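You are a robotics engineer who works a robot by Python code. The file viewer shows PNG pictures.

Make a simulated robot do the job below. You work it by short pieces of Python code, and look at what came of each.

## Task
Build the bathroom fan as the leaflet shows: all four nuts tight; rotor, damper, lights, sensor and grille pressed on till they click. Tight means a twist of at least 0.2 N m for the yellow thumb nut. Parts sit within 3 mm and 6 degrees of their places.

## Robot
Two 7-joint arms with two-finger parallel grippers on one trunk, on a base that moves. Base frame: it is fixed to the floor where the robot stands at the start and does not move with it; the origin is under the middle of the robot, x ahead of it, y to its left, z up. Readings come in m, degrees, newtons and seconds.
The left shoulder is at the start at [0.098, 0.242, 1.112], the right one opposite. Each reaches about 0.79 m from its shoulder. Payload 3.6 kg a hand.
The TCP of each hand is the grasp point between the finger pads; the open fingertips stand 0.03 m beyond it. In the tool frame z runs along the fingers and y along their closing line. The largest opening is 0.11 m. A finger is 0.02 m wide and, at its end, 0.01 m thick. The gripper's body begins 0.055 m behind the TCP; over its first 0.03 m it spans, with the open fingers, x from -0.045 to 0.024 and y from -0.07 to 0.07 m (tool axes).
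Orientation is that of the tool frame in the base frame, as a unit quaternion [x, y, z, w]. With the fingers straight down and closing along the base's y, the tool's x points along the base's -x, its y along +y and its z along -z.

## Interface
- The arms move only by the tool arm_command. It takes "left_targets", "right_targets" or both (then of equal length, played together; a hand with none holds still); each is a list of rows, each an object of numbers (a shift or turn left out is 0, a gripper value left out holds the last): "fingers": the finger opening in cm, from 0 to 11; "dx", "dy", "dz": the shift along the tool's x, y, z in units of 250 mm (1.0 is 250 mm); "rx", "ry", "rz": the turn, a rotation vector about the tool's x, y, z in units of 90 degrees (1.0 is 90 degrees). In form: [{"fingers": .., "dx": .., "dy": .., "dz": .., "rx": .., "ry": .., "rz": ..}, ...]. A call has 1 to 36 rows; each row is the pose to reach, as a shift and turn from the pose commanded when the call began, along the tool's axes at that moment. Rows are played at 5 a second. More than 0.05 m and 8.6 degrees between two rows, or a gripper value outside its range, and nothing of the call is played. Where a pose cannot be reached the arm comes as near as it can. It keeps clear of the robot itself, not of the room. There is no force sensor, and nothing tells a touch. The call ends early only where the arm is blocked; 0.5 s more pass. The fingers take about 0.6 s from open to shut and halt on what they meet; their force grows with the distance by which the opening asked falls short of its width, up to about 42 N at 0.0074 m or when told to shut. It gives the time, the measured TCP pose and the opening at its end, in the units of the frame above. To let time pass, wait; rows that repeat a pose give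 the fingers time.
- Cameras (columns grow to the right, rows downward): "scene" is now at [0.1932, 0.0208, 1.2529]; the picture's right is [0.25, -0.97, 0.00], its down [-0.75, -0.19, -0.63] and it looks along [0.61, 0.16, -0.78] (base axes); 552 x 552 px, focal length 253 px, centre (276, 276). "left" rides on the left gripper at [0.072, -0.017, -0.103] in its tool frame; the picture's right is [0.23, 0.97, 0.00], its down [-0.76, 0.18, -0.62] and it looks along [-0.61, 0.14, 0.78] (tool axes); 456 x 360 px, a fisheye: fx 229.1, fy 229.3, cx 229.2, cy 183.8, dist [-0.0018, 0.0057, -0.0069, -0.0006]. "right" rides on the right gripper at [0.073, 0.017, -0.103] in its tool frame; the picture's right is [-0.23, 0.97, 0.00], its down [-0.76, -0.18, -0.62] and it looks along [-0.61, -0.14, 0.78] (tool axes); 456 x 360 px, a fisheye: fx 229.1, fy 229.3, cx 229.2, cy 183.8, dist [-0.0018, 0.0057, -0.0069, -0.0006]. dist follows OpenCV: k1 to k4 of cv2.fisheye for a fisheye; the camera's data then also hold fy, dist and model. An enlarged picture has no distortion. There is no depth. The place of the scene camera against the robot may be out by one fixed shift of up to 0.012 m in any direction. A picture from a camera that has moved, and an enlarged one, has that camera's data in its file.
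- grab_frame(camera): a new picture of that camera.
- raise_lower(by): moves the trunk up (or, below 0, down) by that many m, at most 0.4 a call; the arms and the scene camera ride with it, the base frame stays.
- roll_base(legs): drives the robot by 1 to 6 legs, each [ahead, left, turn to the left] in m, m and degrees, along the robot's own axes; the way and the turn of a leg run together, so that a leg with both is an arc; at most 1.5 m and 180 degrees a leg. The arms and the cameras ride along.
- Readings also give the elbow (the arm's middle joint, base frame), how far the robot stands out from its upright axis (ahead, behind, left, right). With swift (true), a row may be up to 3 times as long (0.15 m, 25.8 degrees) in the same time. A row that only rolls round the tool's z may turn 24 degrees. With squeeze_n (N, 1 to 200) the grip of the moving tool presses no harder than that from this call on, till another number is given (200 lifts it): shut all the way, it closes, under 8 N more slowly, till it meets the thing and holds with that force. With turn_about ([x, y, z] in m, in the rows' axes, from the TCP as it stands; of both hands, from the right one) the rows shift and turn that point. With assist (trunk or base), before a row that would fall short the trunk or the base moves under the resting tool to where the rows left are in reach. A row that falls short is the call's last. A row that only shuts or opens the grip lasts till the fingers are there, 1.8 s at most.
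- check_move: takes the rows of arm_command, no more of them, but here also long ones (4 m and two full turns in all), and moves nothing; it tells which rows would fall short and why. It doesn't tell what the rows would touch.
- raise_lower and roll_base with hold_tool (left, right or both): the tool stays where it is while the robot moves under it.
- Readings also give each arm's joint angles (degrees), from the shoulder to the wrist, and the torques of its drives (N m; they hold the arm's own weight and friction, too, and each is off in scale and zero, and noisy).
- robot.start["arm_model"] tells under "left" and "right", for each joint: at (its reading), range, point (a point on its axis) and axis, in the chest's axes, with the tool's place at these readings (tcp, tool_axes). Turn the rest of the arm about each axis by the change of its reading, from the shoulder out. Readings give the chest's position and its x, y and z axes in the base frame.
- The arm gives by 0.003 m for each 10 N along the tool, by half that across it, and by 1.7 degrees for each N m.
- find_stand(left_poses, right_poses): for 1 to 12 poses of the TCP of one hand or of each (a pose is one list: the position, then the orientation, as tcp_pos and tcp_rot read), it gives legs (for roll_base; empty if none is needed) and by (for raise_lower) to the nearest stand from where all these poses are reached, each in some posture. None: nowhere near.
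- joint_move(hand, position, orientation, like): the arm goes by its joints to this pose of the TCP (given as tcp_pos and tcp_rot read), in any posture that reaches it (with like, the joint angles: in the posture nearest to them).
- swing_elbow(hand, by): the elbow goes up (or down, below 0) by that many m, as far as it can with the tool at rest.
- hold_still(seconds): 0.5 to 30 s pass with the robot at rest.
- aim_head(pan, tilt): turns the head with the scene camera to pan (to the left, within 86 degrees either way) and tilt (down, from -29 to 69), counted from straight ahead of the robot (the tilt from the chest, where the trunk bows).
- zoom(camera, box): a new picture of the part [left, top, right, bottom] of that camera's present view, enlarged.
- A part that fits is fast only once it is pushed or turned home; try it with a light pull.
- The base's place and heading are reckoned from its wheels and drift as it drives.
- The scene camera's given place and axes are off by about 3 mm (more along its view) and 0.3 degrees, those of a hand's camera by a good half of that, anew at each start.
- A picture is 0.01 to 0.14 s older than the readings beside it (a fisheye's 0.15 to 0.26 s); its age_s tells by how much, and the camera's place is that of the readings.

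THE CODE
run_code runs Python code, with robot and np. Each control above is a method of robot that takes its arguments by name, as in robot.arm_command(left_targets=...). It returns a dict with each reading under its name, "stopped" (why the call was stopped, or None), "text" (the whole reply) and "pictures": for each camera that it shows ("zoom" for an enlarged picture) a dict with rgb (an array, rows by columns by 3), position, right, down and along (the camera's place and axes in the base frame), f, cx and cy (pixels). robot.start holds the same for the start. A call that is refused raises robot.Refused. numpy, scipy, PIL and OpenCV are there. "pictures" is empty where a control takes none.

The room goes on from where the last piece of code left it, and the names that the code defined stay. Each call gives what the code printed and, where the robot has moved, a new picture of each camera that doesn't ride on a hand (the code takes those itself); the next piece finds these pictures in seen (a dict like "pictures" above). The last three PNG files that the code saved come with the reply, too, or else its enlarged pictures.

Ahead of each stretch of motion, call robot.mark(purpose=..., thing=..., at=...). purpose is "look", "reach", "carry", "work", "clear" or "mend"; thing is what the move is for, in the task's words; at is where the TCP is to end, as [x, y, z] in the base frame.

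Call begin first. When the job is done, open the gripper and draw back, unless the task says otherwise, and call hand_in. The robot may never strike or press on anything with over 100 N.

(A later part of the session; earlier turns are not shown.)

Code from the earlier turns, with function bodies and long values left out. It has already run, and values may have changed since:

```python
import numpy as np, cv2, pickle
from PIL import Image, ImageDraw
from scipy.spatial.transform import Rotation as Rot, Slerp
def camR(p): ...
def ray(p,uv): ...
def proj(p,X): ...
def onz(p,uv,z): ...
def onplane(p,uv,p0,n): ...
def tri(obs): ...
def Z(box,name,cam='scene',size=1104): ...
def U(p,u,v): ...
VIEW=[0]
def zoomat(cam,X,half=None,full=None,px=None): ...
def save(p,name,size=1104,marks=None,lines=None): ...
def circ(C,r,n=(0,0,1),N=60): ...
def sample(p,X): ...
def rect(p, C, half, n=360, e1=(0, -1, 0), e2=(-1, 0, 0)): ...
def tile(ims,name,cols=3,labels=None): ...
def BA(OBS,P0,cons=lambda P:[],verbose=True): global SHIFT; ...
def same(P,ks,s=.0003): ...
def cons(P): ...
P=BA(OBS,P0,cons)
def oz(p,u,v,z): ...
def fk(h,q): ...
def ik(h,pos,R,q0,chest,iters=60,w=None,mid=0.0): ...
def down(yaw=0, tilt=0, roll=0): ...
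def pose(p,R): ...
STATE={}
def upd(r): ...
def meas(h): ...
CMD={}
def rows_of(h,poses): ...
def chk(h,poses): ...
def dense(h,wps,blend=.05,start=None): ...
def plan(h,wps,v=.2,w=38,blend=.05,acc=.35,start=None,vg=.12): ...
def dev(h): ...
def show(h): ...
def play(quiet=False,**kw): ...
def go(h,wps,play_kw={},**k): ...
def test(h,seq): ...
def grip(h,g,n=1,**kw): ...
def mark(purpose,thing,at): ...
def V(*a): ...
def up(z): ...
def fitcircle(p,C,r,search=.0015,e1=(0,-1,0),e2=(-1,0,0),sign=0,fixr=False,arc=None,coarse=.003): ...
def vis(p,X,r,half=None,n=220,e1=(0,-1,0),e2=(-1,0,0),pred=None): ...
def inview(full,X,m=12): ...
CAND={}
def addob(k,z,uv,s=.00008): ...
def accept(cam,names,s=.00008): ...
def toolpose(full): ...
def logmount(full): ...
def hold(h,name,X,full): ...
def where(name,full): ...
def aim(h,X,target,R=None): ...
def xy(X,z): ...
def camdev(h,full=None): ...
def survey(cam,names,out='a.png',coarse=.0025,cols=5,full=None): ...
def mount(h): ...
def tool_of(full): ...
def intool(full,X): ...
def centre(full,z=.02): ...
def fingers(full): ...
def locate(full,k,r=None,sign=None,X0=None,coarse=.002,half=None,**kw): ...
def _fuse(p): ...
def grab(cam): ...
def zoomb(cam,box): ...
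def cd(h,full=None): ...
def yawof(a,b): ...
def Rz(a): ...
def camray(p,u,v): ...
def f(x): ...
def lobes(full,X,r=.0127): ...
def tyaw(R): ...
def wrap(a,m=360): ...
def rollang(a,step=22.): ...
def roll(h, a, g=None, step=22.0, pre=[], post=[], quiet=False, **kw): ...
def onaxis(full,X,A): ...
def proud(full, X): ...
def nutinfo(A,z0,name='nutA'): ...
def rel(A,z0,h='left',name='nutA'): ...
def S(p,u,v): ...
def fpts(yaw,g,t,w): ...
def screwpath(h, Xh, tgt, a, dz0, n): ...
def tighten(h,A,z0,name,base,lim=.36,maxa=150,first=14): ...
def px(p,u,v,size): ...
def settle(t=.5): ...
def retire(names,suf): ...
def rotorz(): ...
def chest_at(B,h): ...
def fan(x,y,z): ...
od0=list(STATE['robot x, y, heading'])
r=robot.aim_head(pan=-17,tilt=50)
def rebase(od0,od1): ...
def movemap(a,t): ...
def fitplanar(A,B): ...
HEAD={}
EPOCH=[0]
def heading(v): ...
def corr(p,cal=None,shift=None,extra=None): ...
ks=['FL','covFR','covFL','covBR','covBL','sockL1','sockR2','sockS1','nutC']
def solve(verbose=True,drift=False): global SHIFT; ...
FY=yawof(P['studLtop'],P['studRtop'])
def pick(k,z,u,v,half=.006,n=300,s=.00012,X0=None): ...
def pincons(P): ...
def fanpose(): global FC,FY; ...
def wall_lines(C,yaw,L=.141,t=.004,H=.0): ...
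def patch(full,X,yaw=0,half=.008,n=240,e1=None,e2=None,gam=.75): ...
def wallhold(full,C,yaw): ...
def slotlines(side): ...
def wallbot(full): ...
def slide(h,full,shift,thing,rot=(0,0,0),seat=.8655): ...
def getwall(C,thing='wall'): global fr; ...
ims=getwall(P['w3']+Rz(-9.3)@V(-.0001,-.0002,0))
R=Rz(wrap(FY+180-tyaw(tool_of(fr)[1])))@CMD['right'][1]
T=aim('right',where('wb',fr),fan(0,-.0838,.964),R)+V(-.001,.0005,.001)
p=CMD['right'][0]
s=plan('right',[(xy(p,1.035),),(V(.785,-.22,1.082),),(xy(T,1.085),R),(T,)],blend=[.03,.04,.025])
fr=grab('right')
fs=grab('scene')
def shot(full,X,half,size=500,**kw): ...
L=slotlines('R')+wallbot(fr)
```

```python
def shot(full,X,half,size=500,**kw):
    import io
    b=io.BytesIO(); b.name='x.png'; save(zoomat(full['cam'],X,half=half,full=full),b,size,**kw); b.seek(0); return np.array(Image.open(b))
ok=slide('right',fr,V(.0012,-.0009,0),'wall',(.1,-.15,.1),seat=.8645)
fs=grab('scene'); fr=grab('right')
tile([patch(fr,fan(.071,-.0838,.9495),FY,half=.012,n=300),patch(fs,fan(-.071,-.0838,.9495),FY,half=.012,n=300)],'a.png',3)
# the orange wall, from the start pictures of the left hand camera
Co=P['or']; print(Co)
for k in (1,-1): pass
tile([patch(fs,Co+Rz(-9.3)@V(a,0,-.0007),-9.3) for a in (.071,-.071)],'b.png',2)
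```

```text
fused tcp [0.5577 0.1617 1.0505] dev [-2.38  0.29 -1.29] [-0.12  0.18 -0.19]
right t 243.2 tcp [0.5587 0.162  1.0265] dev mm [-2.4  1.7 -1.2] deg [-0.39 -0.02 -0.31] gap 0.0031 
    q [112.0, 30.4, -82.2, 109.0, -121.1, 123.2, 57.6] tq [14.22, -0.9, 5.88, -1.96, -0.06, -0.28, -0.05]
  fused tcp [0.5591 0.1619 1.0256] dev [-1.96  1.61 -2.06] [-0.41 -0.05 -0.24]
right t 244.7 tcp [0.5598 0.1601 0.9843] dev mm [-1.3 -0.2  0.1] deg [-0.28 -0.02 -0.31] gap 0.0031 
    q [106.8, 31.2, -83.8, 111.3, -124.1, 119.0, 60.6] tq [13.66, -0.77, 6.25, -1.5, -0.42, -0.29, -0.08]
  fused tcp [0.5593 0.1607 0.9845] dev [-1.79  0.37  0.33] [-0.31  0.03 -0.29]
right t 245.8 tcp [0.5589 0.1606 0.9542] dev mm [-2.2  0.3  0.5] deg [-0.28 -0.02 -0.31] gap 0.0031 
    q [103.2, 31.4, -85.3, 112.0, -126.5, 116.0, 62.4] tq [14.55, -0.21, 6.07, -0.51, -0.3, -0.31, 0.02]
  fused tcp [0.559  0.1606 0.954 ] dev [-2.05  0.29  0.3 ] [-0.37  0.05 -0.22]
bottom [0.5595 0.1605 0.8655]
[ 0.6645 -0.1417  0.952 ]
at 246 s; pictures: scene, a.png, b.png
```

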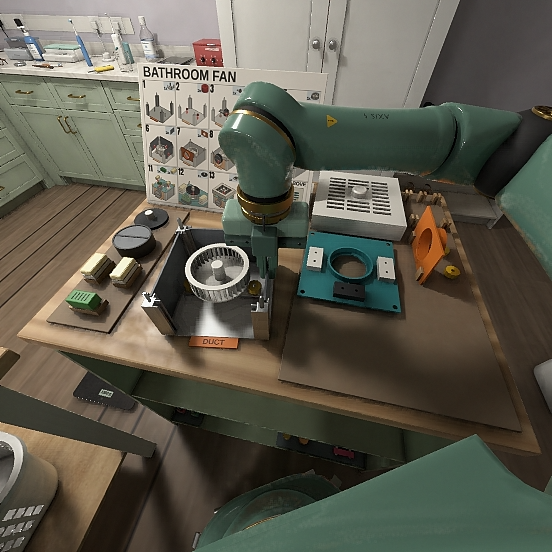

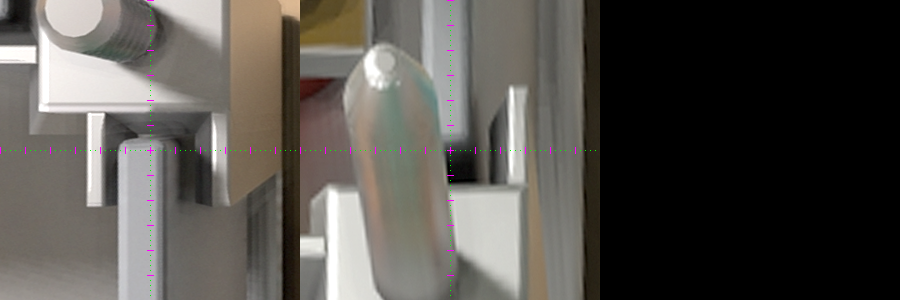

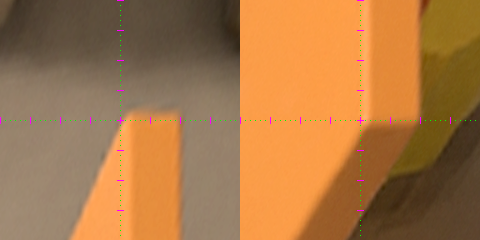

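```python
p,R,g=CMD['right']
mark('clear','wall',xy(p,1.02))
grip('right',.014,quiet=True)
R=Rot.from_rotvec(np.radians([.15,-.15,.15])).as_matrix()@down(170.7)
P['or']=P['or']+Rz(-9.3)@V(0,-.0012,-.0007)
G=P['or']+Rz(-9.3)@V(.048,0,0)
T=xy(G,.998)+V(.002,-.0005,0)
mark('reach','duct wall',T)
s=plan('right',[(xy(p,1.04),),(xy(T,1.04),R,.018),(T,)],blend=[.04,.04])
print(test('right',s)); play(right=s); settle()
fr=grab('right'); cd('right',fr)
ims=[patch(fr,P['or']+Rz(-9.3)@V(a,0,0),-9.3) for a in (.071,.02,-.071)]
tile(ims,'a.png',4)
n=Rz(-9.3)@V(0,-1,0); Cc=P['or']-up(.042)
save(zoomat('right',P['or']+V(.02,0,-.02),half=.07,full=fr),'b.png',900,lines=[circ(Cc+n*.02,.035,n),circ(Cc+n*.002,.035,n)]+fingers(fr))
print(robot.check_move(right_targets=rows_of('right',[(xy(T,1.08),R,None),(fan(-.0838,-.048,1.08),down(89.6),None),(fan(-.0838,-.048,.953),down(89.6),None)]))['text'])
```

```text
every row is in reach
right t 250.0 tcp [ 0.7098 -0.1521  0.9977] dev mm [-3.8 -1.  -0.3] deg [-0.04  0.14 -0.14] gap 0.018 
    q [117.9, 72.2, -96.2, 94.8, -126.4, 121.5, 10.1] tq [10.58, -4.34, 6.12, -0.7, 0.09, -0.11, -0.06]
  fused tcp [ 0.7106 -0.152   0.9975] dev [-3.   -0.88 -0.46] [-0.1   0.14 -0.12]
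every row is in reach
at 251 s; pictures: scene, a.png, b.png
```

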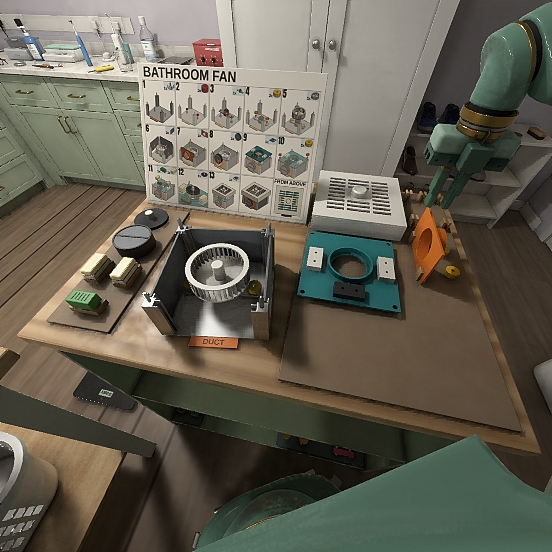

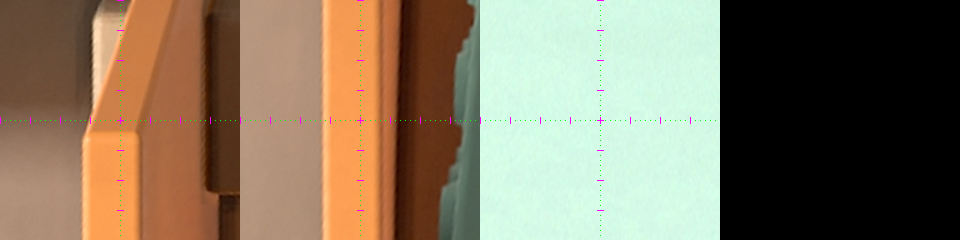

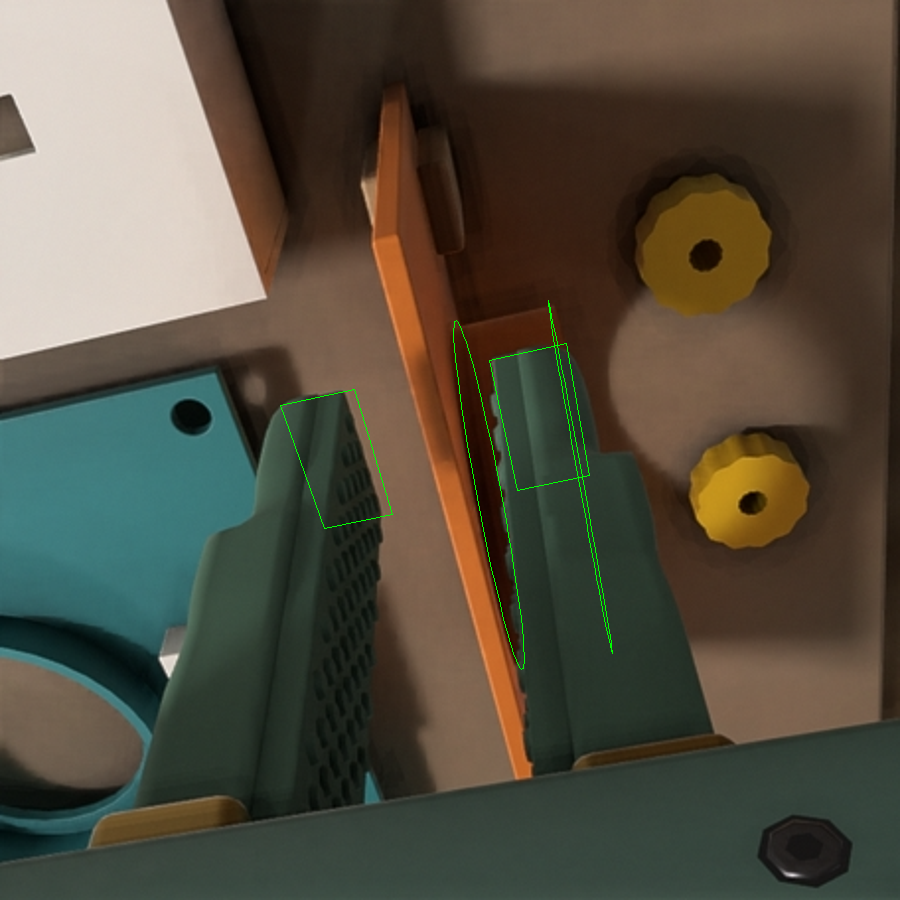

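```python
C=P['or']+Rz(-9.3)@V(-.0006,.00055,0); G=C+Rz(-9.3)@V(.048,0,0)
pt,Rt=tool_of(fr)
R=Rz(wrap(170.7-tyaw(Rt)))@CMD['right'][1]
T=aim('right',pt,G+up(.003),R)
mark('reach','duct wall',T)
go('right',[(T+up(.025),R),(T,)],v=.08,blend=.005)
grip('right',0,n=2,squeeze_n=200)
fr=grab('right'); cd('right',fr); it=intool(fr,C); print(it)
pt,Rt=tool_of(fr); Cw=pt+Rt@V(it[0],0,it[2]); yw=tyaw(Rt)+180; wallhold(fr,Cw,yw)
ims=[patch(fr,Cw+Rz(yw)@V(a,0,dz),yw) for a,dz in ((.071,0),(.071,-.084))]
R=Rz(wrap(FY+90-tyaw(Rt)))@CMD['right'][1]
T=aim('right',where('wb',fr),fan(-.0838,0,.966),R)+V(-.0005,.001,.001)
mark('carry','duct wall',T)
p=CMD['right'][0]
s=plan('right',[(xy(p,1.02),),(V(.66,-.08,1.085),Rz(-20)@CMD['right'][1]),(xy(T,1.085),R),(T,)],blend=[.03,.04,.025])
print(test('right',s)); play(right=s); settle()
fr=grab('right'); cd('right',fr); fs=grab('scene')
print(where('we1',fr),where('we2',fr),fan(-.0838,-.071,.95),fan(-.0838,.071,.95))
L=slotlines('F')+wallbot(fr)
tile(ims,'b.png',2)
tile([shot(fr,fan(-.084,-.075,.96),.025,lines=L,marks=[P['FR']]),shot(fs,fan(-.084,.072,.96),.025,lines=L,marks=[P['FL']]),shot(fs,fan(-.084,-.072,.96),.025,lines=L,marks=[P['FR']])],'a.png',3)
```

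```text
right t 251.7 tcp [ 0.7134 -0.1494  0.9542] dev mm [-0.7 -0.3 -0.6] deg [-0.04  0.14 -0.11] gap 0.018 
    q [111.3, 72.8, -95.5, 96.0, -124.4, 113.3, 15.1] tq [10.9, -1.91, 6.44, -1.05, 0.08, -0.11, -0.07]
right t 252.5 tcp [ 0.7129 -0.1493  0.9546] dev mm [-1.2 -0.2 -0.2] deg [-0.03  0.26 -0.11] gap 0.0034 
    q [111.3, 72.8, -95.5, 96.1, -124.4, 113.4, 15.1] tq [11.08, -1.9, 6.45, -0.5, 0.04, -0.08, -0.01]
  fused tcp [ 0.7126 -0.1491  0.9548] dev [-1.57 -0.07  0.  ] [-0.1   0.22 -0.1 ]
[-0.0493  0.001   0.0035]
every row is in reach
right t 256.3 tcp [0.4742 0.1965 1.0541] dev mm [-0.9  1.4 -0.4] deg [-0.2  -0.15 -0.2 ] gap 0.0034 
    q [104.6, 16.9, -67.1, 114.0, -134.7, 143.6, 153.4] tq [14.01, -0.07, 5.92, -0.94, 0.16, -0.11, -0.09]
  fused tcp [0.4733 0.1969 1.0539] dev [-1.82  1.75 -0.57] [-0.12 -0.08 -0.18]
[0.4734 0.1747 0.9666] [0.4746 0.3167 0.9658] [0.4752 0.1739 0.95  ] [0.4761 0.3159 0.95  ]
at 257 s; pictures: scene, b.png, a.png
```

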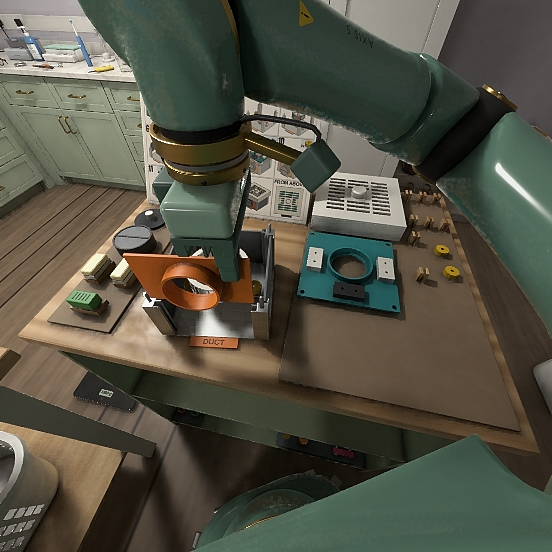

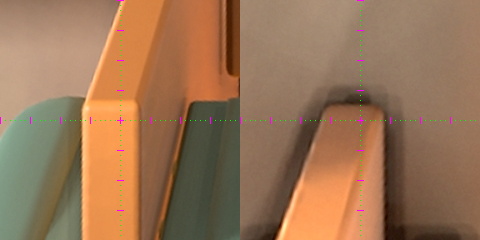

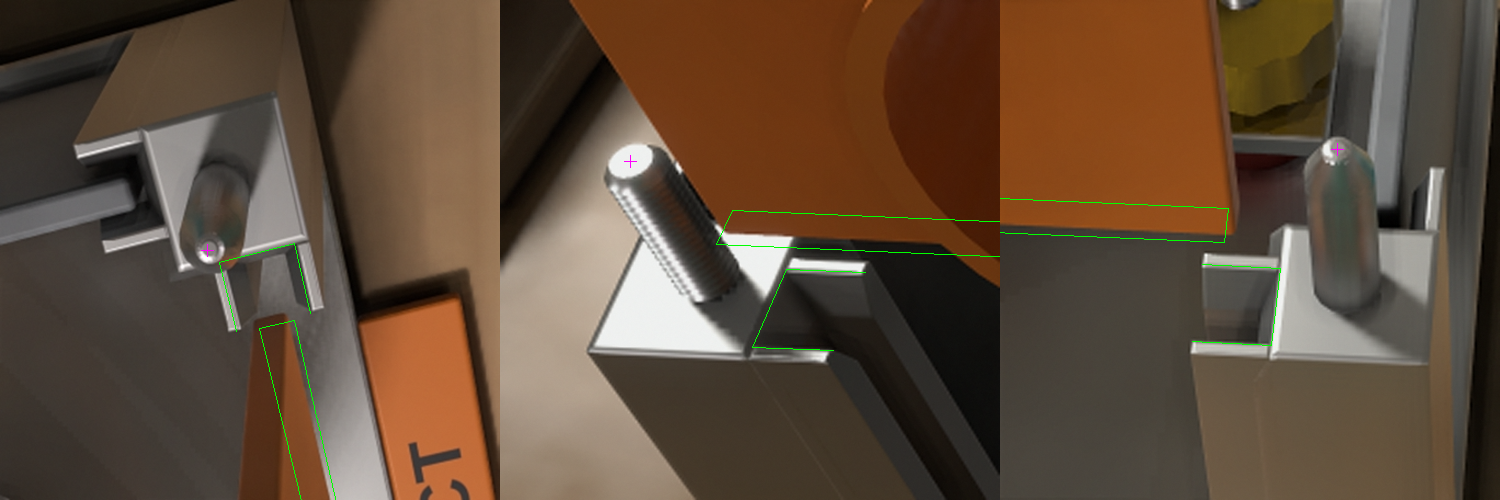

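```python
ok=slide('right',fr,V(.0009,.0004,0),'duct wall',(.25,.05,.1),seat=.8645)
fs=grab('scene'); fr=grab('right')
tile([patch(fr,fan(-.0838,-.071,.9495),FY,half=.012,n=300),patch(fs,fan(-.0838,.071,.9495),FY,half=.012,n=300),patch(fs,fan(-.0838,-.071,.9495),FY,half=.012,n=300)],'a.png',3)
save(zoomat('scene',fan(-.084,0,.91),half=.11,full=fs),'b.png',700)
```

```text
fused tcp [0.4733 0.1969 1.0539] dev [-1.82  1.75 -0.57] [-0.12 -0.08 -0.18]
right t 258.2 tcp [0.475  0.1974 1.0253] dev mm [-1.2  2.3 -0.8] deg [-0.45 -0.04 -0.3 ] gap 0.0034 
    q [100.7, 17.5, -68.9, 115.8, -136.9, 141.0, 154.9] tq [13.92, -0.96, 5.4, -1.06, -0.08, -0.03, 0.04]
  fused tcp [0.4746 0.1972 1.0254] dev [-1.64  2.1  -0.66] [-0.34 -0.   -0.26]
right t 259.5 tcp [0.4738 0.1972 0.9818] dev mm [-2.4  2.1 -0.8] deg [-0.53 -0.12 -0.3 ] gap 0.0034 
    q [95.1, 18.4, -71.9, 118.2, -140.7, 137.2, 157.3] tq [12.86, -0.37, 5.75, 0.05, 0.12, -0.12, -0.02]
  fused tcp [0.4739 0.1969 0.9817] dev [-2.32  1.74 -0.87] [-0.45 -0.08 -0.31]
right t 260.7 tcp [0.474  0.1974 0.9519] dev mm [-2.2  2.3 -0.2] deg [-0.04 -0.12 -0.3 ] gap 0.0034 
    q [91.3, 19.2, -74.0, 119.3, -143.4, 134.3, 158.6] tq [13.02, -1.64, 4.43, 0.73, 0.46, 0.39, -0.08]
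  fused tcp [0.4741 0.1971 0.9519] dev [-2.07  1.98 -0.2 ] [-0.11 -0.11 -0.27]
bottom [0.4747 0.2463 0.8644]
at 261 s; pictures: scene, a.png, b.png
```

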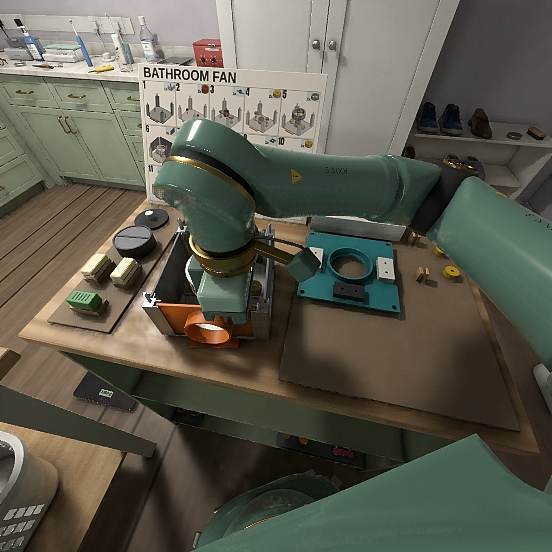

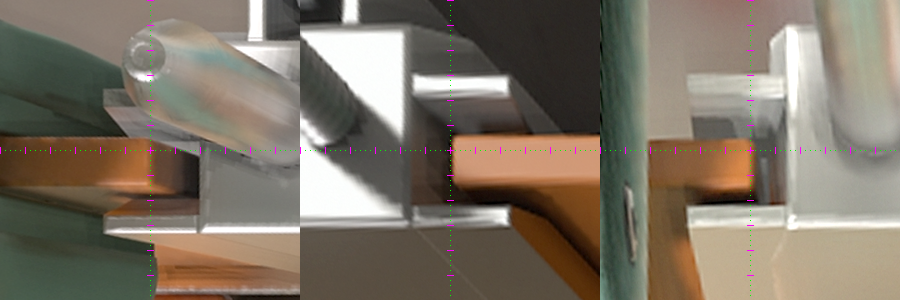

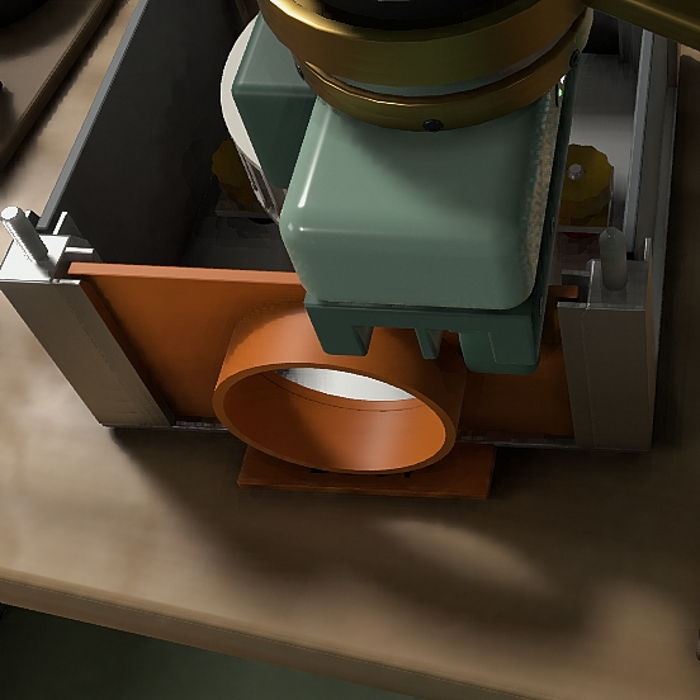

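```python
fs=grab('scene')
P['damper']=V(.6725,.4555,.897)
X,im=locate(fs,'damper',r=.038,sign=0,coarse=.004,search=.002,arc=(150,390)); 
zD=zoomat('scene',X,half=.06,full=fs)
Image.fromarray(rect(zD,X,.045,720)).save('a.png')
def tooldir(yaw,pitch,camup):
    z=Rz(yaw)@V(np.cos(np.radians(pitch)),0,-np.sin(np.radians(pitch))); x=Rz(yaw)@V(np.sin(np.radians(pitch)),0,np.cos(np.radians(pitch)))*(1 if camup else -1)
    return np.array([x,np.cross(z,x),z]).T
Rp=tooldir(-2,42,True); Rq=tooldir(FY,48,False)
pp=X-up(.01)-Rp[:,2]*.017; pq=fan(-.106,0,.9065)-Rq[:,2]*.017
print(pp,pq)
for nm,L in (('pick',[pose(pp,Rp),pose(pp+up(.08),Rp)]),('place',[pose(pq,Rq),pose(pq-V(.04,0,0),Rq)]),('both',[pose(pp,Rp),pose(pq,Rq),pose(pq-V(.04,0,0),Rq)])):
    print(nm,robot.find_stand(left_poses=L)['text'].replace('\n',' '))
print(robot.find_stand(left_poses=[pose(pq,Rq),pose(pq-V(.04,0,0),Rq)],right_poses=[pose(fan(.098,0,.935),down(0))])['text'].replace('\n',' '))
print(robot.find_stand(left_poses=[pose(pq,Rq),pose(pq-V(.04,0,0),Rq)],right_poses=[pose(fan(-.07,0,.935),down(180))])['text'].replace('\n',' '))
CHB=(np.array(STATE['chest position']),np.array(STATE['chest axes']).T); ql=np.array(STATE['left_joint angles'])
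for nm,p_,R_ in (('pick',pp,Rp),('place',pq,Rq),('hover',pq-V(.04,0,0),Rq)):
    for j7 in (-100,90):
        q,e=ik('left',p_,R_,[110,40,-100,100,120,-60,j7],CHB,150); print(nm,np.round(q),round(e,4))
```

```text
damper [0.6738 0.4557 0.897 ] r 35.71 q 0.04 d [1.31 0.22 0.  ]
[0.6612 0.4562 0.8984] [0.4421 0.2451 0.9191]
pick legs: [] by: 0.0
place legs: [[-0.075, 0.0, 0.0]] by: 0.0
both legs: [[-0.075, 0.075, 0.0], [0.0, 0.0, -15.0]] by: 0.0
legs: [[0.0, 0.225, 0.0]] by: 0.0
legs: [[-0.075, 0.0, 0.0]] by: 0.0
pick [ 102.   39. -106.   99.   57.  -49. -105.] 0.0
pick [ 44. -23.  15.  98.  30. -99. 172.] 0.0147
place [  88.   19.  -94.  143.   80. -130.  143.] 0.0001
place [ 120.   10. -117.  143.   73.  -98.  153.] 0.0
hover [  76.   13.  -87.  144.  104. -164.  165.] 0.0241
hover [ 103.   10. -105.  144.   88. -126.  159.] 0.0242
at 261 s; pictures: scene, a.png
```

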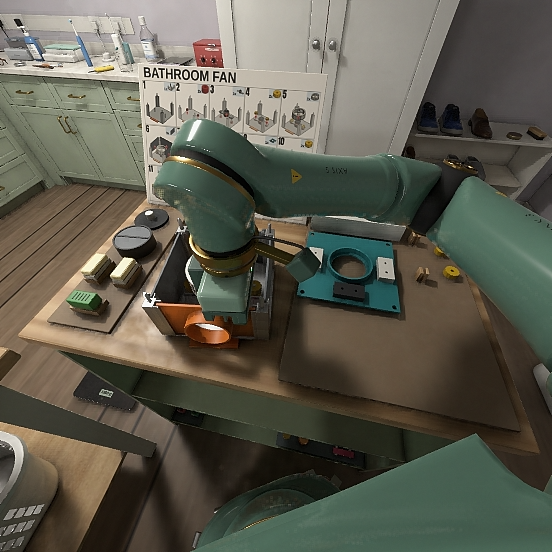

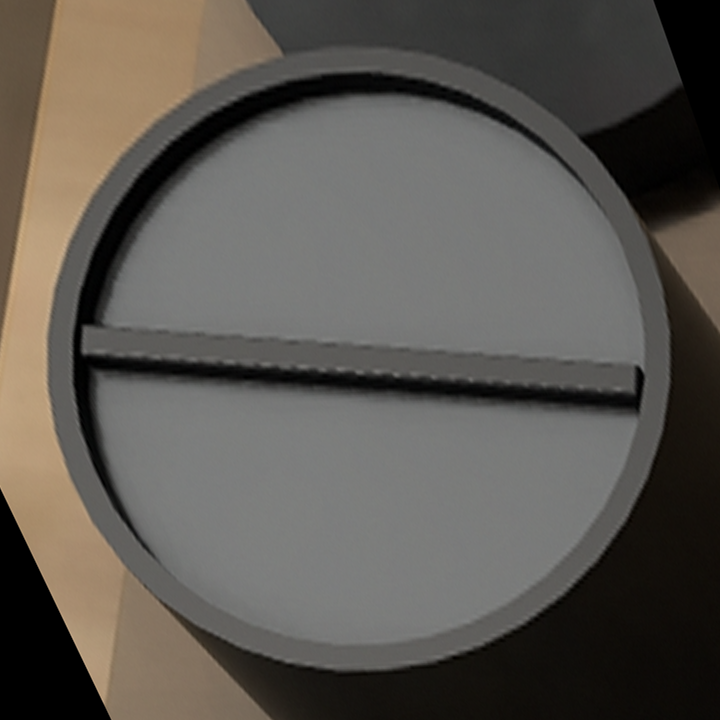

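```python
P['damper']=X
def Ry(a): return Rot.from_euler('y',a,degrees=True).as_matrix()
def Rx(a): return Rot.from_euler('x',a,degrees=True).as_matrix()
Rp=tooldir(-4.3,42,True)
pp=X-up(.010)-Rp[:,2]*.017
pl,Rl,gl=CMD['left']; y0=tyaw(Rl)
H=pp+up(.06)+V(.001,-.001,0)
def ori(t): return Rz(-4.3)@Ry(-48*t)@Rz((y0+4.3)*(1-t)-180*t)@down(0)
print(np.round(ori(1)-Rp,4).max())
wl=[(V(.44,.56,1.075),ori(.3),.07),(V(.54,.505,1.05),ori(.6),.08),(V(.635,.465,1.0),ori(.88),.09),(H,Rp,.094)]
sl=plan('left',wl,blend=.04,w=41)
pr,Rr,gr=CMD['right']
mark('clear','duct wall',V(.60,.16,1.06))
grip('right',.014,quiet=True)
sr=plan('right',[(xy(pr,1.03),),(V(.60,.16,1.06),down(180),.05)],blend=.03)
print(len(sl),test('left',sl),len(sr),test('right',sr))
mark('reach','damper',H)
play(left=sl,right=sr); settle()
fl=grab('left'); cd('left',fl)
Xd,im=locate(fl,'damper',r=.0387,sign=0,coarse=.003,search=.0007)
z=zoomat('left',Xd,half=.06,full=fl); Image.fromarray(rect(z,Xd,.045,720)).save('a.png'); save(fl,'b.png',700)
```

```text
0.0
29 left hand would fall short: row 25, 26, 27, 28, 29 (row 25: joint 3, 7 at its end (1 is at the shoulder); short by 0.002 m and 34.0 degrees; another posture of the arm reaches the last pose; with assist the robot looks for a place from which the rows are in reach) 17 every row is in reach
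left t 267.7 tcp [0.6601 0.4555 0.957 ] dev mm [-2.1 -0.2 -1.4] deg [-0.09  0.42 -0.26] gap 0.0936 
    q [89.9, 41.8, -77.5, 101.3, 70.4, -66.5, -120.7] tq [16.3, 1.75, 8.18, -0.59, -0.25, 0.56, -0.11]
right t 267.7 tcp [0.599  0.1615 1.0597] dev mm [-1.   1.5 -0.3] deg [-0.34 -0.11  0.  ] gap 0.0499 
    q [119.1, 29.8, -86.1, 98.7, -117.2, 124.1, 47.4] tq [14.49, -0.2, 5.75, -2.08, 0.07, -0.09, -0.06]
  fused tcp [0.6607 0.4555 0.9578] dev [-1.49 -0.17 -0.56] [-0.18  0.38 -0.29]
   damper [0.6728 0.4554 0.897 ] r 39.13 q 0.05 d [-0.99 -0.33  0.  ]
at 268 s; pictures: scene, a.png, b.png
```

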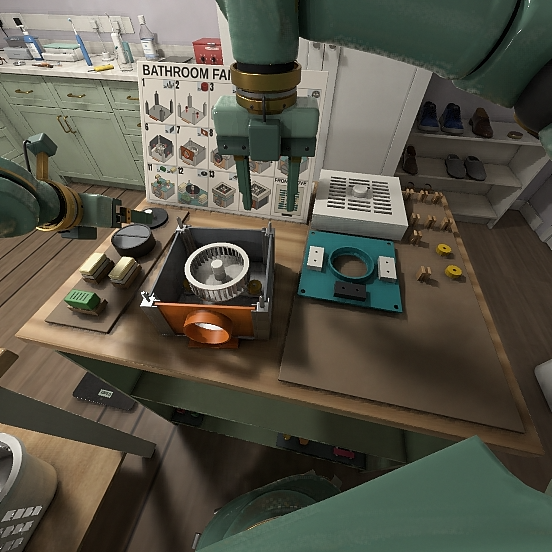

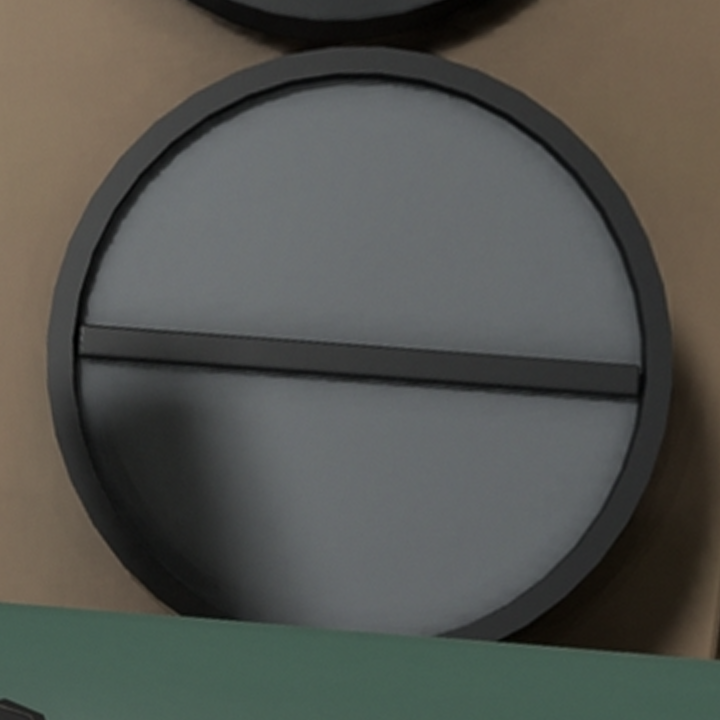

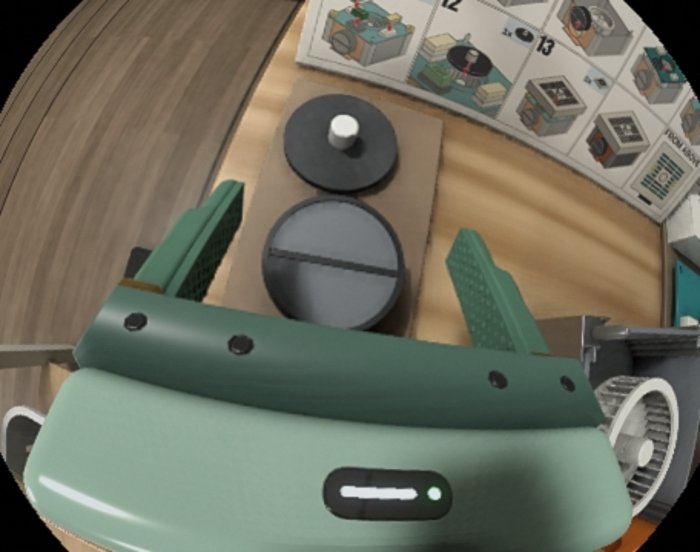

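```python
fs=grab('scene')
Y,_=locate(fs,'damper',r=.0387,sign=0,coarse=.003,search=.0005,arc=(150,390))
Xd,e=tri([(corr(fl),proj(corr(fl),Xd)),(corr(fs),proj(corr(fs),Y))]); print(Xd,e)
P['knob']=V(.7635,.456,.891)
K,i1=locate(fl,'knob',r=.008,sign=0,coarse=.004,search=.0015); K2,i2=locate(fs,'knob',r=.008,sign=0,coarse=.004,search=.0015)
P['knob'],e=tri([(corr(fl),proj(corr(fl),K)),(corr(fs),proj(corr(fs),K2))]); print(P['knob'],e)
D,i3=locate(fl,'disc',X0=xy(P['knob'],.874),r=.037,sign=0,coarse=.003,search=.002)
pt,Rt=tool_of(fl)
R=Rp@Rt.T@CMD['left'][1]
T=aim('left',pt,Xd-up(.0105)-Rp[:,2]*.017,R)
mark('reach','damper',T)
s=plan('left',[(T+up(.03),R),(T,)],v=.08,blend=.005); t=test('left',s); print(t)
assert 'every' in t
play(left=s); grip('left',0,n=2,squeeze_n=200)
fl=grab('left'); cd('left',fl)
Xd,im=locate(fl,'damper',X0=Xd,r=.0387,sign=0,coarse=.002,search=.0007,arc=(190,350)); print(intool(fl,Xd))
z=zoomat('left',Xd,half=.06,full=fl); Image.fromarray(rect(z,Xd,.045,720)).save('a.png')
tile([i1,i2,i3],'c.png',3)
save(zoomat('scene',Xd-V(.03,0,0),half=.1),'b.png',700)
```

```text
damper [0.6738 0.4557 0.897 ] r 39.07 q 0.04 d [ 0.02 -0.02  0.  ]
[0.6729 0.4553 0.8976] [0.0002699885198916109, 0.0002699885198915458]
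   knob [0.7635 0.4564 0.891 ] r 8.89 q 0.05 d [0.03 0.43 0.  ]
   knob [0.7654 0.4567 0.891 ] r 7.88 q 0.09 d [1.91 0.66 0.  ]
[0.7638 0.4562 0.8916] [0.0006070337719896931, 0.0006070337719895934]
   disc [0.7647 0.4562 0.874 ] r 39.23 q 0.04 d [0.9  0.01 0.  ]
every row is in reach
left t 269.6 tcp [0.6609 0.4566 0.8989] dev mm [-0.9  0.2 -0.1] deg [-0.29  0.18 -0.55] gap 0.0936 
    q [83.0, 41.2, -78.8, 99.1, 60.8, -59.6, -121.1] tq [15.46, 1.99, 7.98, 0.45, -0.33, 0.5, -0.02]
left t 270.6 tcp [0.6611 0.4563 0.8987] dev mm [-0.7 -0.1 -0.3] deg [-0.39  0.34 -0.59] gap 0.0767 
    q [83.1, 41.1, -78.8, 99.0, 61.0, -59.7, -121.1] tq [16.15, 1.29, 7.97, -0.05, -0.34, 0.54, -0.06]
  fused tcp [0.6622 0.4561 0.899 ] dev [ 0.36 -0.33 -0.03] [-0.38  0.33 -0.56]
   damper [0.6719 0.4573 0.8976] r 37.79 q 0.10 d [-0.99  1.99  0.  ]
[ 0.0054 -0.002   0.0081]
at 271 s; pictures: scene, a.png, c.png, b.png
```

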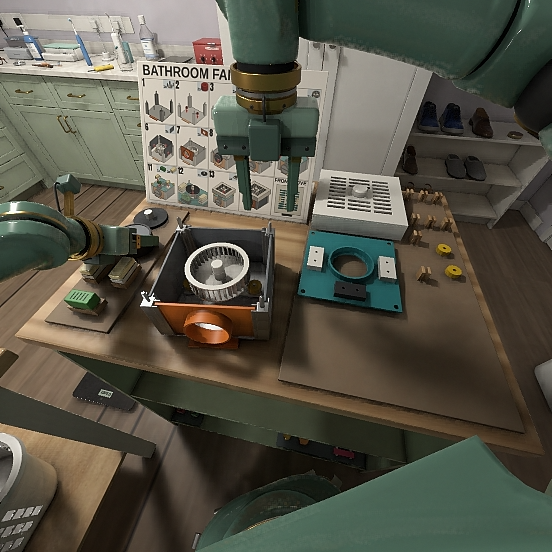

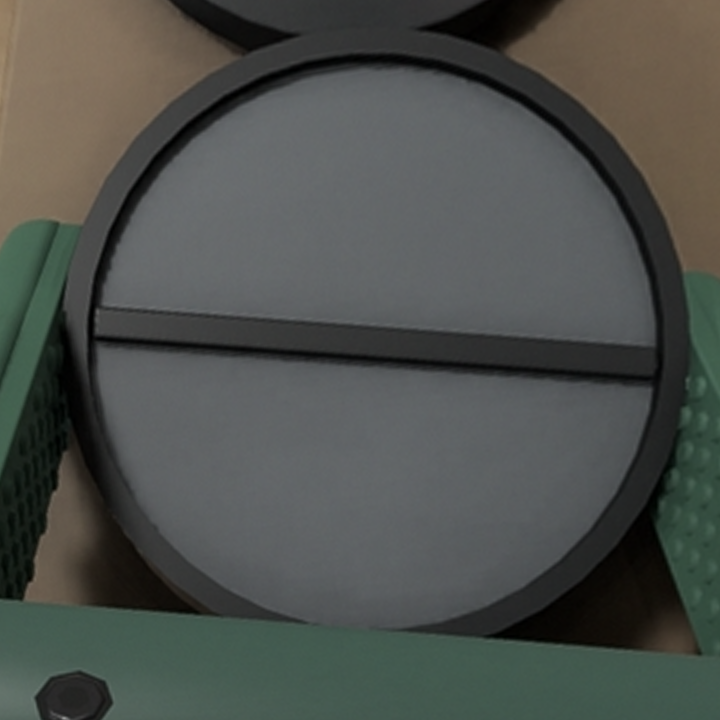

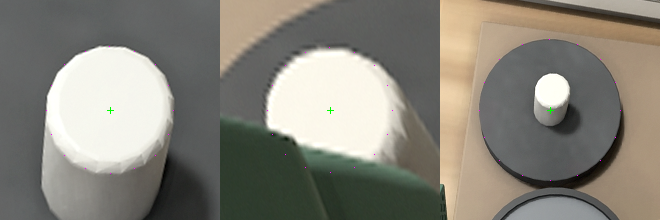

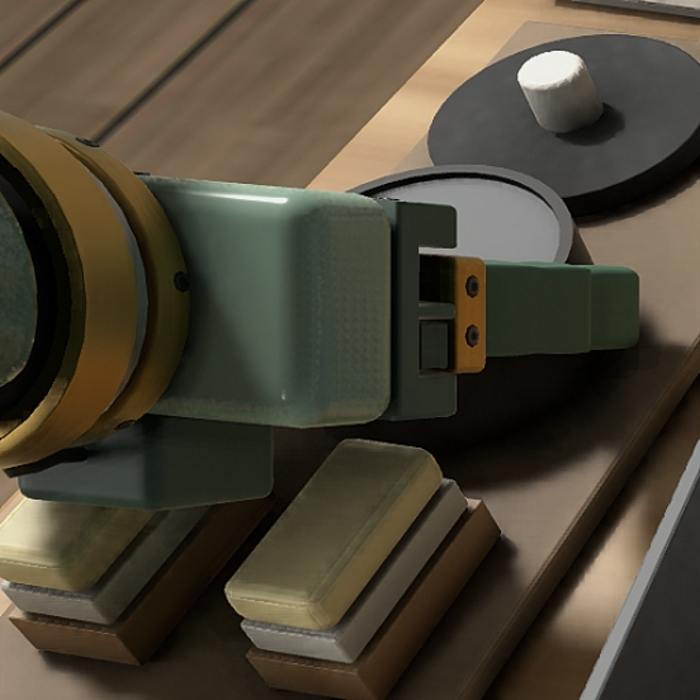

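```python
X1,i1=locate(fl,'damper',X0=V(.674,.4552,.8976),r=.039,sign=0,coarse=0,search=.0007,arc=(150,390))
X2,i2=locate(fl,'damper',X0=V(.674,.4552,.8976),r=.0358,sign=0,coarse=0,search=.0007,arc=(150,390))
Xd=(X1+X2)/2; print(intool(fl,Xd))
bar=-4.0
hold('left','df',Xd,fl); hold('left','db',Xd-up(.03),fl); hold('left','dy',Xd+Rz(bar)@V(0,.035,0),fl)
def dframe(full):
    f_,b_,y_=where('df',full),where('db',full),where('dy',full)
    ax=(b_-f_)/.03; yy=(y_-f_)/.035; return f_,ax,yy
f_,ax,yy=dframe(fl); print(f_,ax,yy)
pt,Rt=tool_of(fl)
# target: axis along the fan's +x, bar along the fan's -y (half roll)
A0=np.array([ax,yy,np.cross(ax,yy)]).T; e1=Rz(FY)@V(1,0,0); e2=Rz(FY)@V(0,-1,0); A1=np.array([e1,e2,np.cross(e1,e2)]).T
Q=A1@A0.T; Rq=Q@CMD['left'][1]; print(np.round(Rq,3))
pq=aim('left',f_,fan(-.116,0,.9065),Rq); print(pq)
p,R,g=CMD['left']
def slerp(Ra,Rb,t): return Ra@Rot.from_rotvec(t*Rot.from_matrix(Ra.T@Rb).as_rotvec()).as_matrix()
def oriq(t,sg=-1): return slerp(R,Rq@Rz(-sg*180),t)@Rz(sg*180*t)
for sg in (-1,1):
    wl=[(xy(p,.96),),(V(.62,.45,1.0),oriq(.25,sg)),(V(.56,.44,1.01),oriq(.5,sg)),(V(.52,.42,1.01),oriq(.75,sg)),(V(.48,.40,1.0),oriq(1,sg))]
    s=plan('left',wl,w=41,blend=.03); print(sg,len(s),test('left',s))
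    q=np.array(STATE['left_joint angles'])
    for a in s: q,e=ik('left',a[0],a[1],q,CHB)
    print(np.round(q),e)
```

```text
damper [0.6742 0.4553 0.8976] r 39.28 q 0.06 d [0.17 0.08 0.  ]
   damper [0.6745 0.4556 0.8976] r 35.57 q 0.12 d [0.53 0.35 0.  ]
[ 0.0071 -0.0003  0.01  ]
[0.6743 0.4554 0.8976] [ 0.  0. -1.] [0.0698 0.9976 0.    ]
[[-0.747  0.01   0.664]
 [ 0.008  1.    -0.007]
 [-0.664  0.    -0.747]]
[0.442  0.245  0.9191]
-1 27 left hand would fall short: row 26, 27 (row 26: joint 4 at its end (1 is at the shoulder); short by 0.006 m and 241.0 degrees; another posture of the arm reaches the last pose; with assist the robot looks for a place from which the rows are in reach)
[  89.   53.  -69.  142.   87. -102.   97.] 3.63198603864116e-05
1 26 left hand would fall short: row 14, 15, 16, 17, 18, 19, 20, 21, 22, 23, 24, 25, 26 (row 14: joint 3, 7 at its end (1 is at the shoulder); short by 0.004 m and 3.0 degrees; another posture of the arm reaches the last pose; with assist the robot looks for a place from which the rows are in reach)
[ 170.  -17. -147.  144.   47.  -52. -172.] 0.09545893830106823
at 271 s; pictures: scene, 928_zoom.png, 929_zoom.png
```

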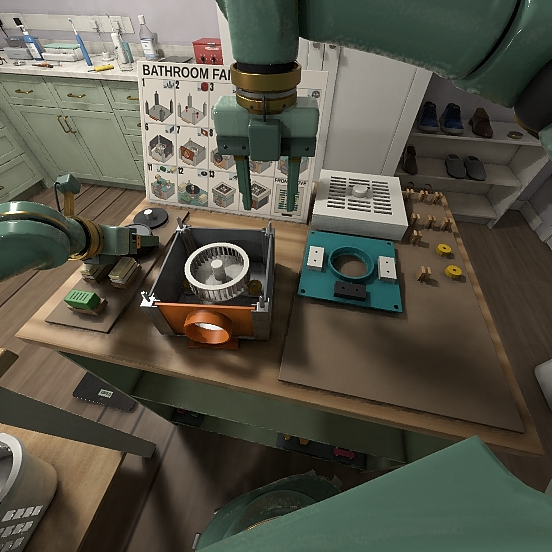

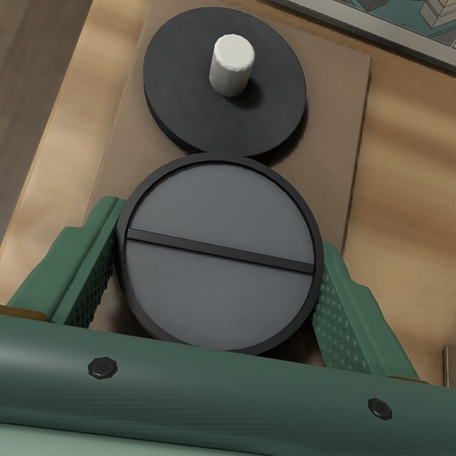

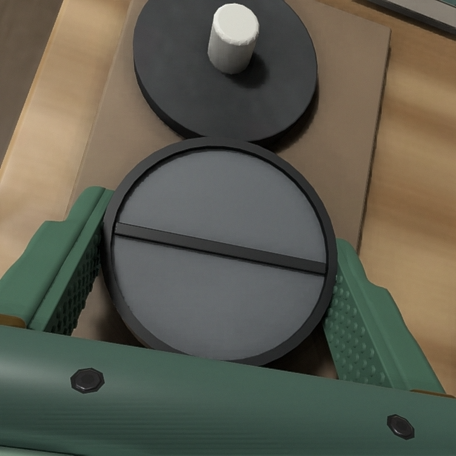

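```python
wl=[(xy(p,.965),),(V(.635,.452,1.005),oriq(.25)),(V(.605,.445,1.015),oriq(.5)),(V(.575,.437,1.015),oriq(.75)),(V(.55,.43,1.01),oriq(1))]
s=plan('left',wl,w=41,blend=.025); t=test('left',s); print(t); assert 'every' in t
mark('carry','damper',pq-V(.035,0,0))
play(left=s)
od0=list(STATE['robot x, y, heading'])
r=robot.roll_base(legs=[[-.085,0.,0.]]); upd(r); VIEW[0]+=1; print(r['stopped'],STATE['robot x, y, heading'])
settle()
rebase(od0,STATE['robot x, y, heading']); show('left'); show('right')
HEAD[VIEW[0]-1]=STATE['robot x, y, heading'][2]; EPOCH[0]=VIEW[0]-1
CAND.clear()
ks=['FL','BR','covFR','covFL','covBR','covBL','sockL1','sockR2','sockS1','nutC','nutD']
survey('scene',ks,'a.png',coarse=.005,cols=6)
survey('right',['FL','covFR','covFL','sockS1','sockS2','sockL1','studLtop','studRtop'],'b.png',coarse=.005,cols=6);
```

```text
left hand would fall short: row 26, 27 (row 26: joint 3, 7 at its end (1 is at the shoulder); short by 0.001 m and 96.0 degrees; another posture of the arm reaches the last pose; with assist the robot looks for a place from which the rows are in reach)
Traceback (most recent call last):
  File "code105", line 3, in <module>
    s=plan('left',wl,w=41,blend=.025); t=test('left',s); print(t); assert 'every' in t
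                                                                          ^^^^^^^^^^^^
AssertionError
at 271 s; pictures: scene
```

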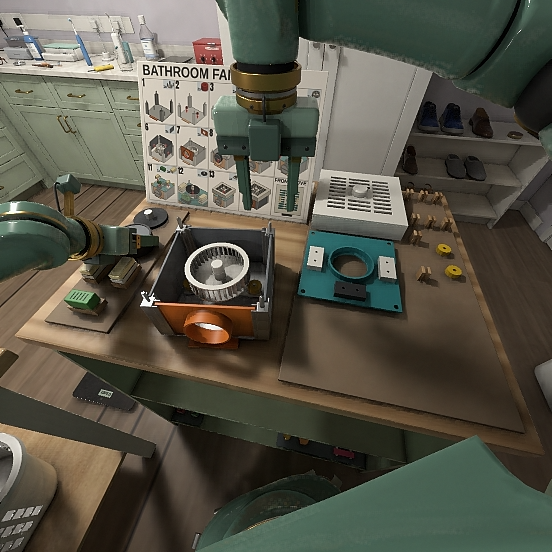

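```python
lib18='''
def rows_of(h,poses):
    p0,R0,_=CMD[h]; rows=[]; last=np.zeros(3)
    for p,R,g in poses:
        d=R0.T@(np.array(p)-p0)/.25; rv=np.degrees(Rot.from_matrix(R0.T@R).as_rotvec()); n=np.linalg.norm(rv)
        if n>1e-6:
            alt=rv*(1-360/n)
            if np.linalg.norm(alt-last)<np.linalg.norm(rv-last): rv=alt
        last=rv; rv=rv/90
        row=dict(dx=d[0],dy=d[1],dz=d[2],rx=rv[0],ry=rv[1],rz=rv[2])
        if g is not None: row['fingers']=float(np.clip(g*100,0,11))
        rows.append({k:float(v) for k,v in row.items()})
    return rows
def safe(h,s,**kw):
    t=test(h,s)
    if 'every' not in t: print(t); raise RuntimeError('not in reach')
    return play(**{h:s},**kw)
'''
open('/workdir/lib18.py','w').write(lib18); exec(lib18)
mark('carry','damper',pq-V(.035,0,0))
safe('left',s)
od0=list(STATE['robot x, y, heading'])
r=robot.roll_base(legs=[[-.085,0.,0.]]); upd(r); VIEW[0]+=1; print(r['stopped'],STATE['robot x, y, heading'])
settle()
rebase(od0,STATE['robot x, y, heading']); show('left'); show('right')
HEAD[VIEW[0]-1]=STATE['robot x, y, heading'][2]; EPOCH[0]=VIEW[0]-1
CAND.clear()
ks=['FL','BR','covFR','covFL','covBR','covBL','sockL1','sockR2','sockS1','nutC','nutD']
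survey('scene',ks,'a.png',coarse=.005,cols=6)
survey('right',['FL','covFR','covFL','sockS1','sockS2','sockL1','studLtop','studRtop'],'b.png',coarse=.005,cols=6);
```

```text
left t 276.3 tcp [0.5489 0.4328 1.0114] dev mm [-1.1  2.8  1.4] deg [-0.26 -0.21 -0.36] gap 0.0767 
    q [90.9, 50.0, -67.8, 126.0, 87.1, -94.9, 81.4] tq [12.78, 2.01, 7.32, -1.09, -0.47, 0.24, -0.06]
None [0.0191, 0.0741, 20.2]
left t 278.1 tcp [0.4693 0.4038 1.0105] dev mm [-2.3  0.7  0.5] deg [-0.16 -0.1  -0.42] gap 0.0767 
    q [90.9, 50.0, -67.8, 126.0, 87.1, -94.9, 81.3] tq [12.79, 1.38, 7.43, -1.27, -0.41, 0.31, -0.01]
right t 278.1 tcp [0.5187 0.1327 1.0587] dev mm [-3.4 -0.5 -1.3] deg [-0.34 -0.11  0.01] gap 0.0499 
    q [119.1, 29.8, -86.1, 98.7, -117.2, 124.1, 47.4] tq [14.26, -0.71, 5.91, -1.45, 0.03, -0.05, -0.06]
s FL r2.00 q0.05 [0.33 0.19]
s BR r2.00 q0.04 [0.26 0.35]
s covFR r4.33 q0.03 [0.47 0.34]
s covFL r4.42 q0.04 [0.44 0.34]
s covBR r4.32 q0.05 [0.36 0.48]
s covBL r4.39 q0.05 [0.36 0.47]
s sockL1 r2.48 q0.06 [0.41 0.34]
s sockR2 r2.44 q0.06 [0.54 0.44]
s sockS1 r2.39 q0.04 [0.38 0.32]
s nutC r3.18 q0.04 [0.58 0.46]
s nutD r3.19 q0.05 [0.56 0.5 ]
r FL r2.00 q0.03 [-1.07  1.02]
r covFR r4.34 q0.02 [0.07 0.38]
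r covFL r4.14 q0.04 [-0.05  0.89]
r sockS1 r2.46 q0.03 [-0.16  0.6 ]
r sockS2 r2.44 q0.03 [-0.13  0.54]
r studLtop r2.00 q0.08 [-0.24  5.87]
r studRtop r2.00 q0.01 [-0.62  1.03]
at 278 s; pictures: scene, a.png, b.png
```

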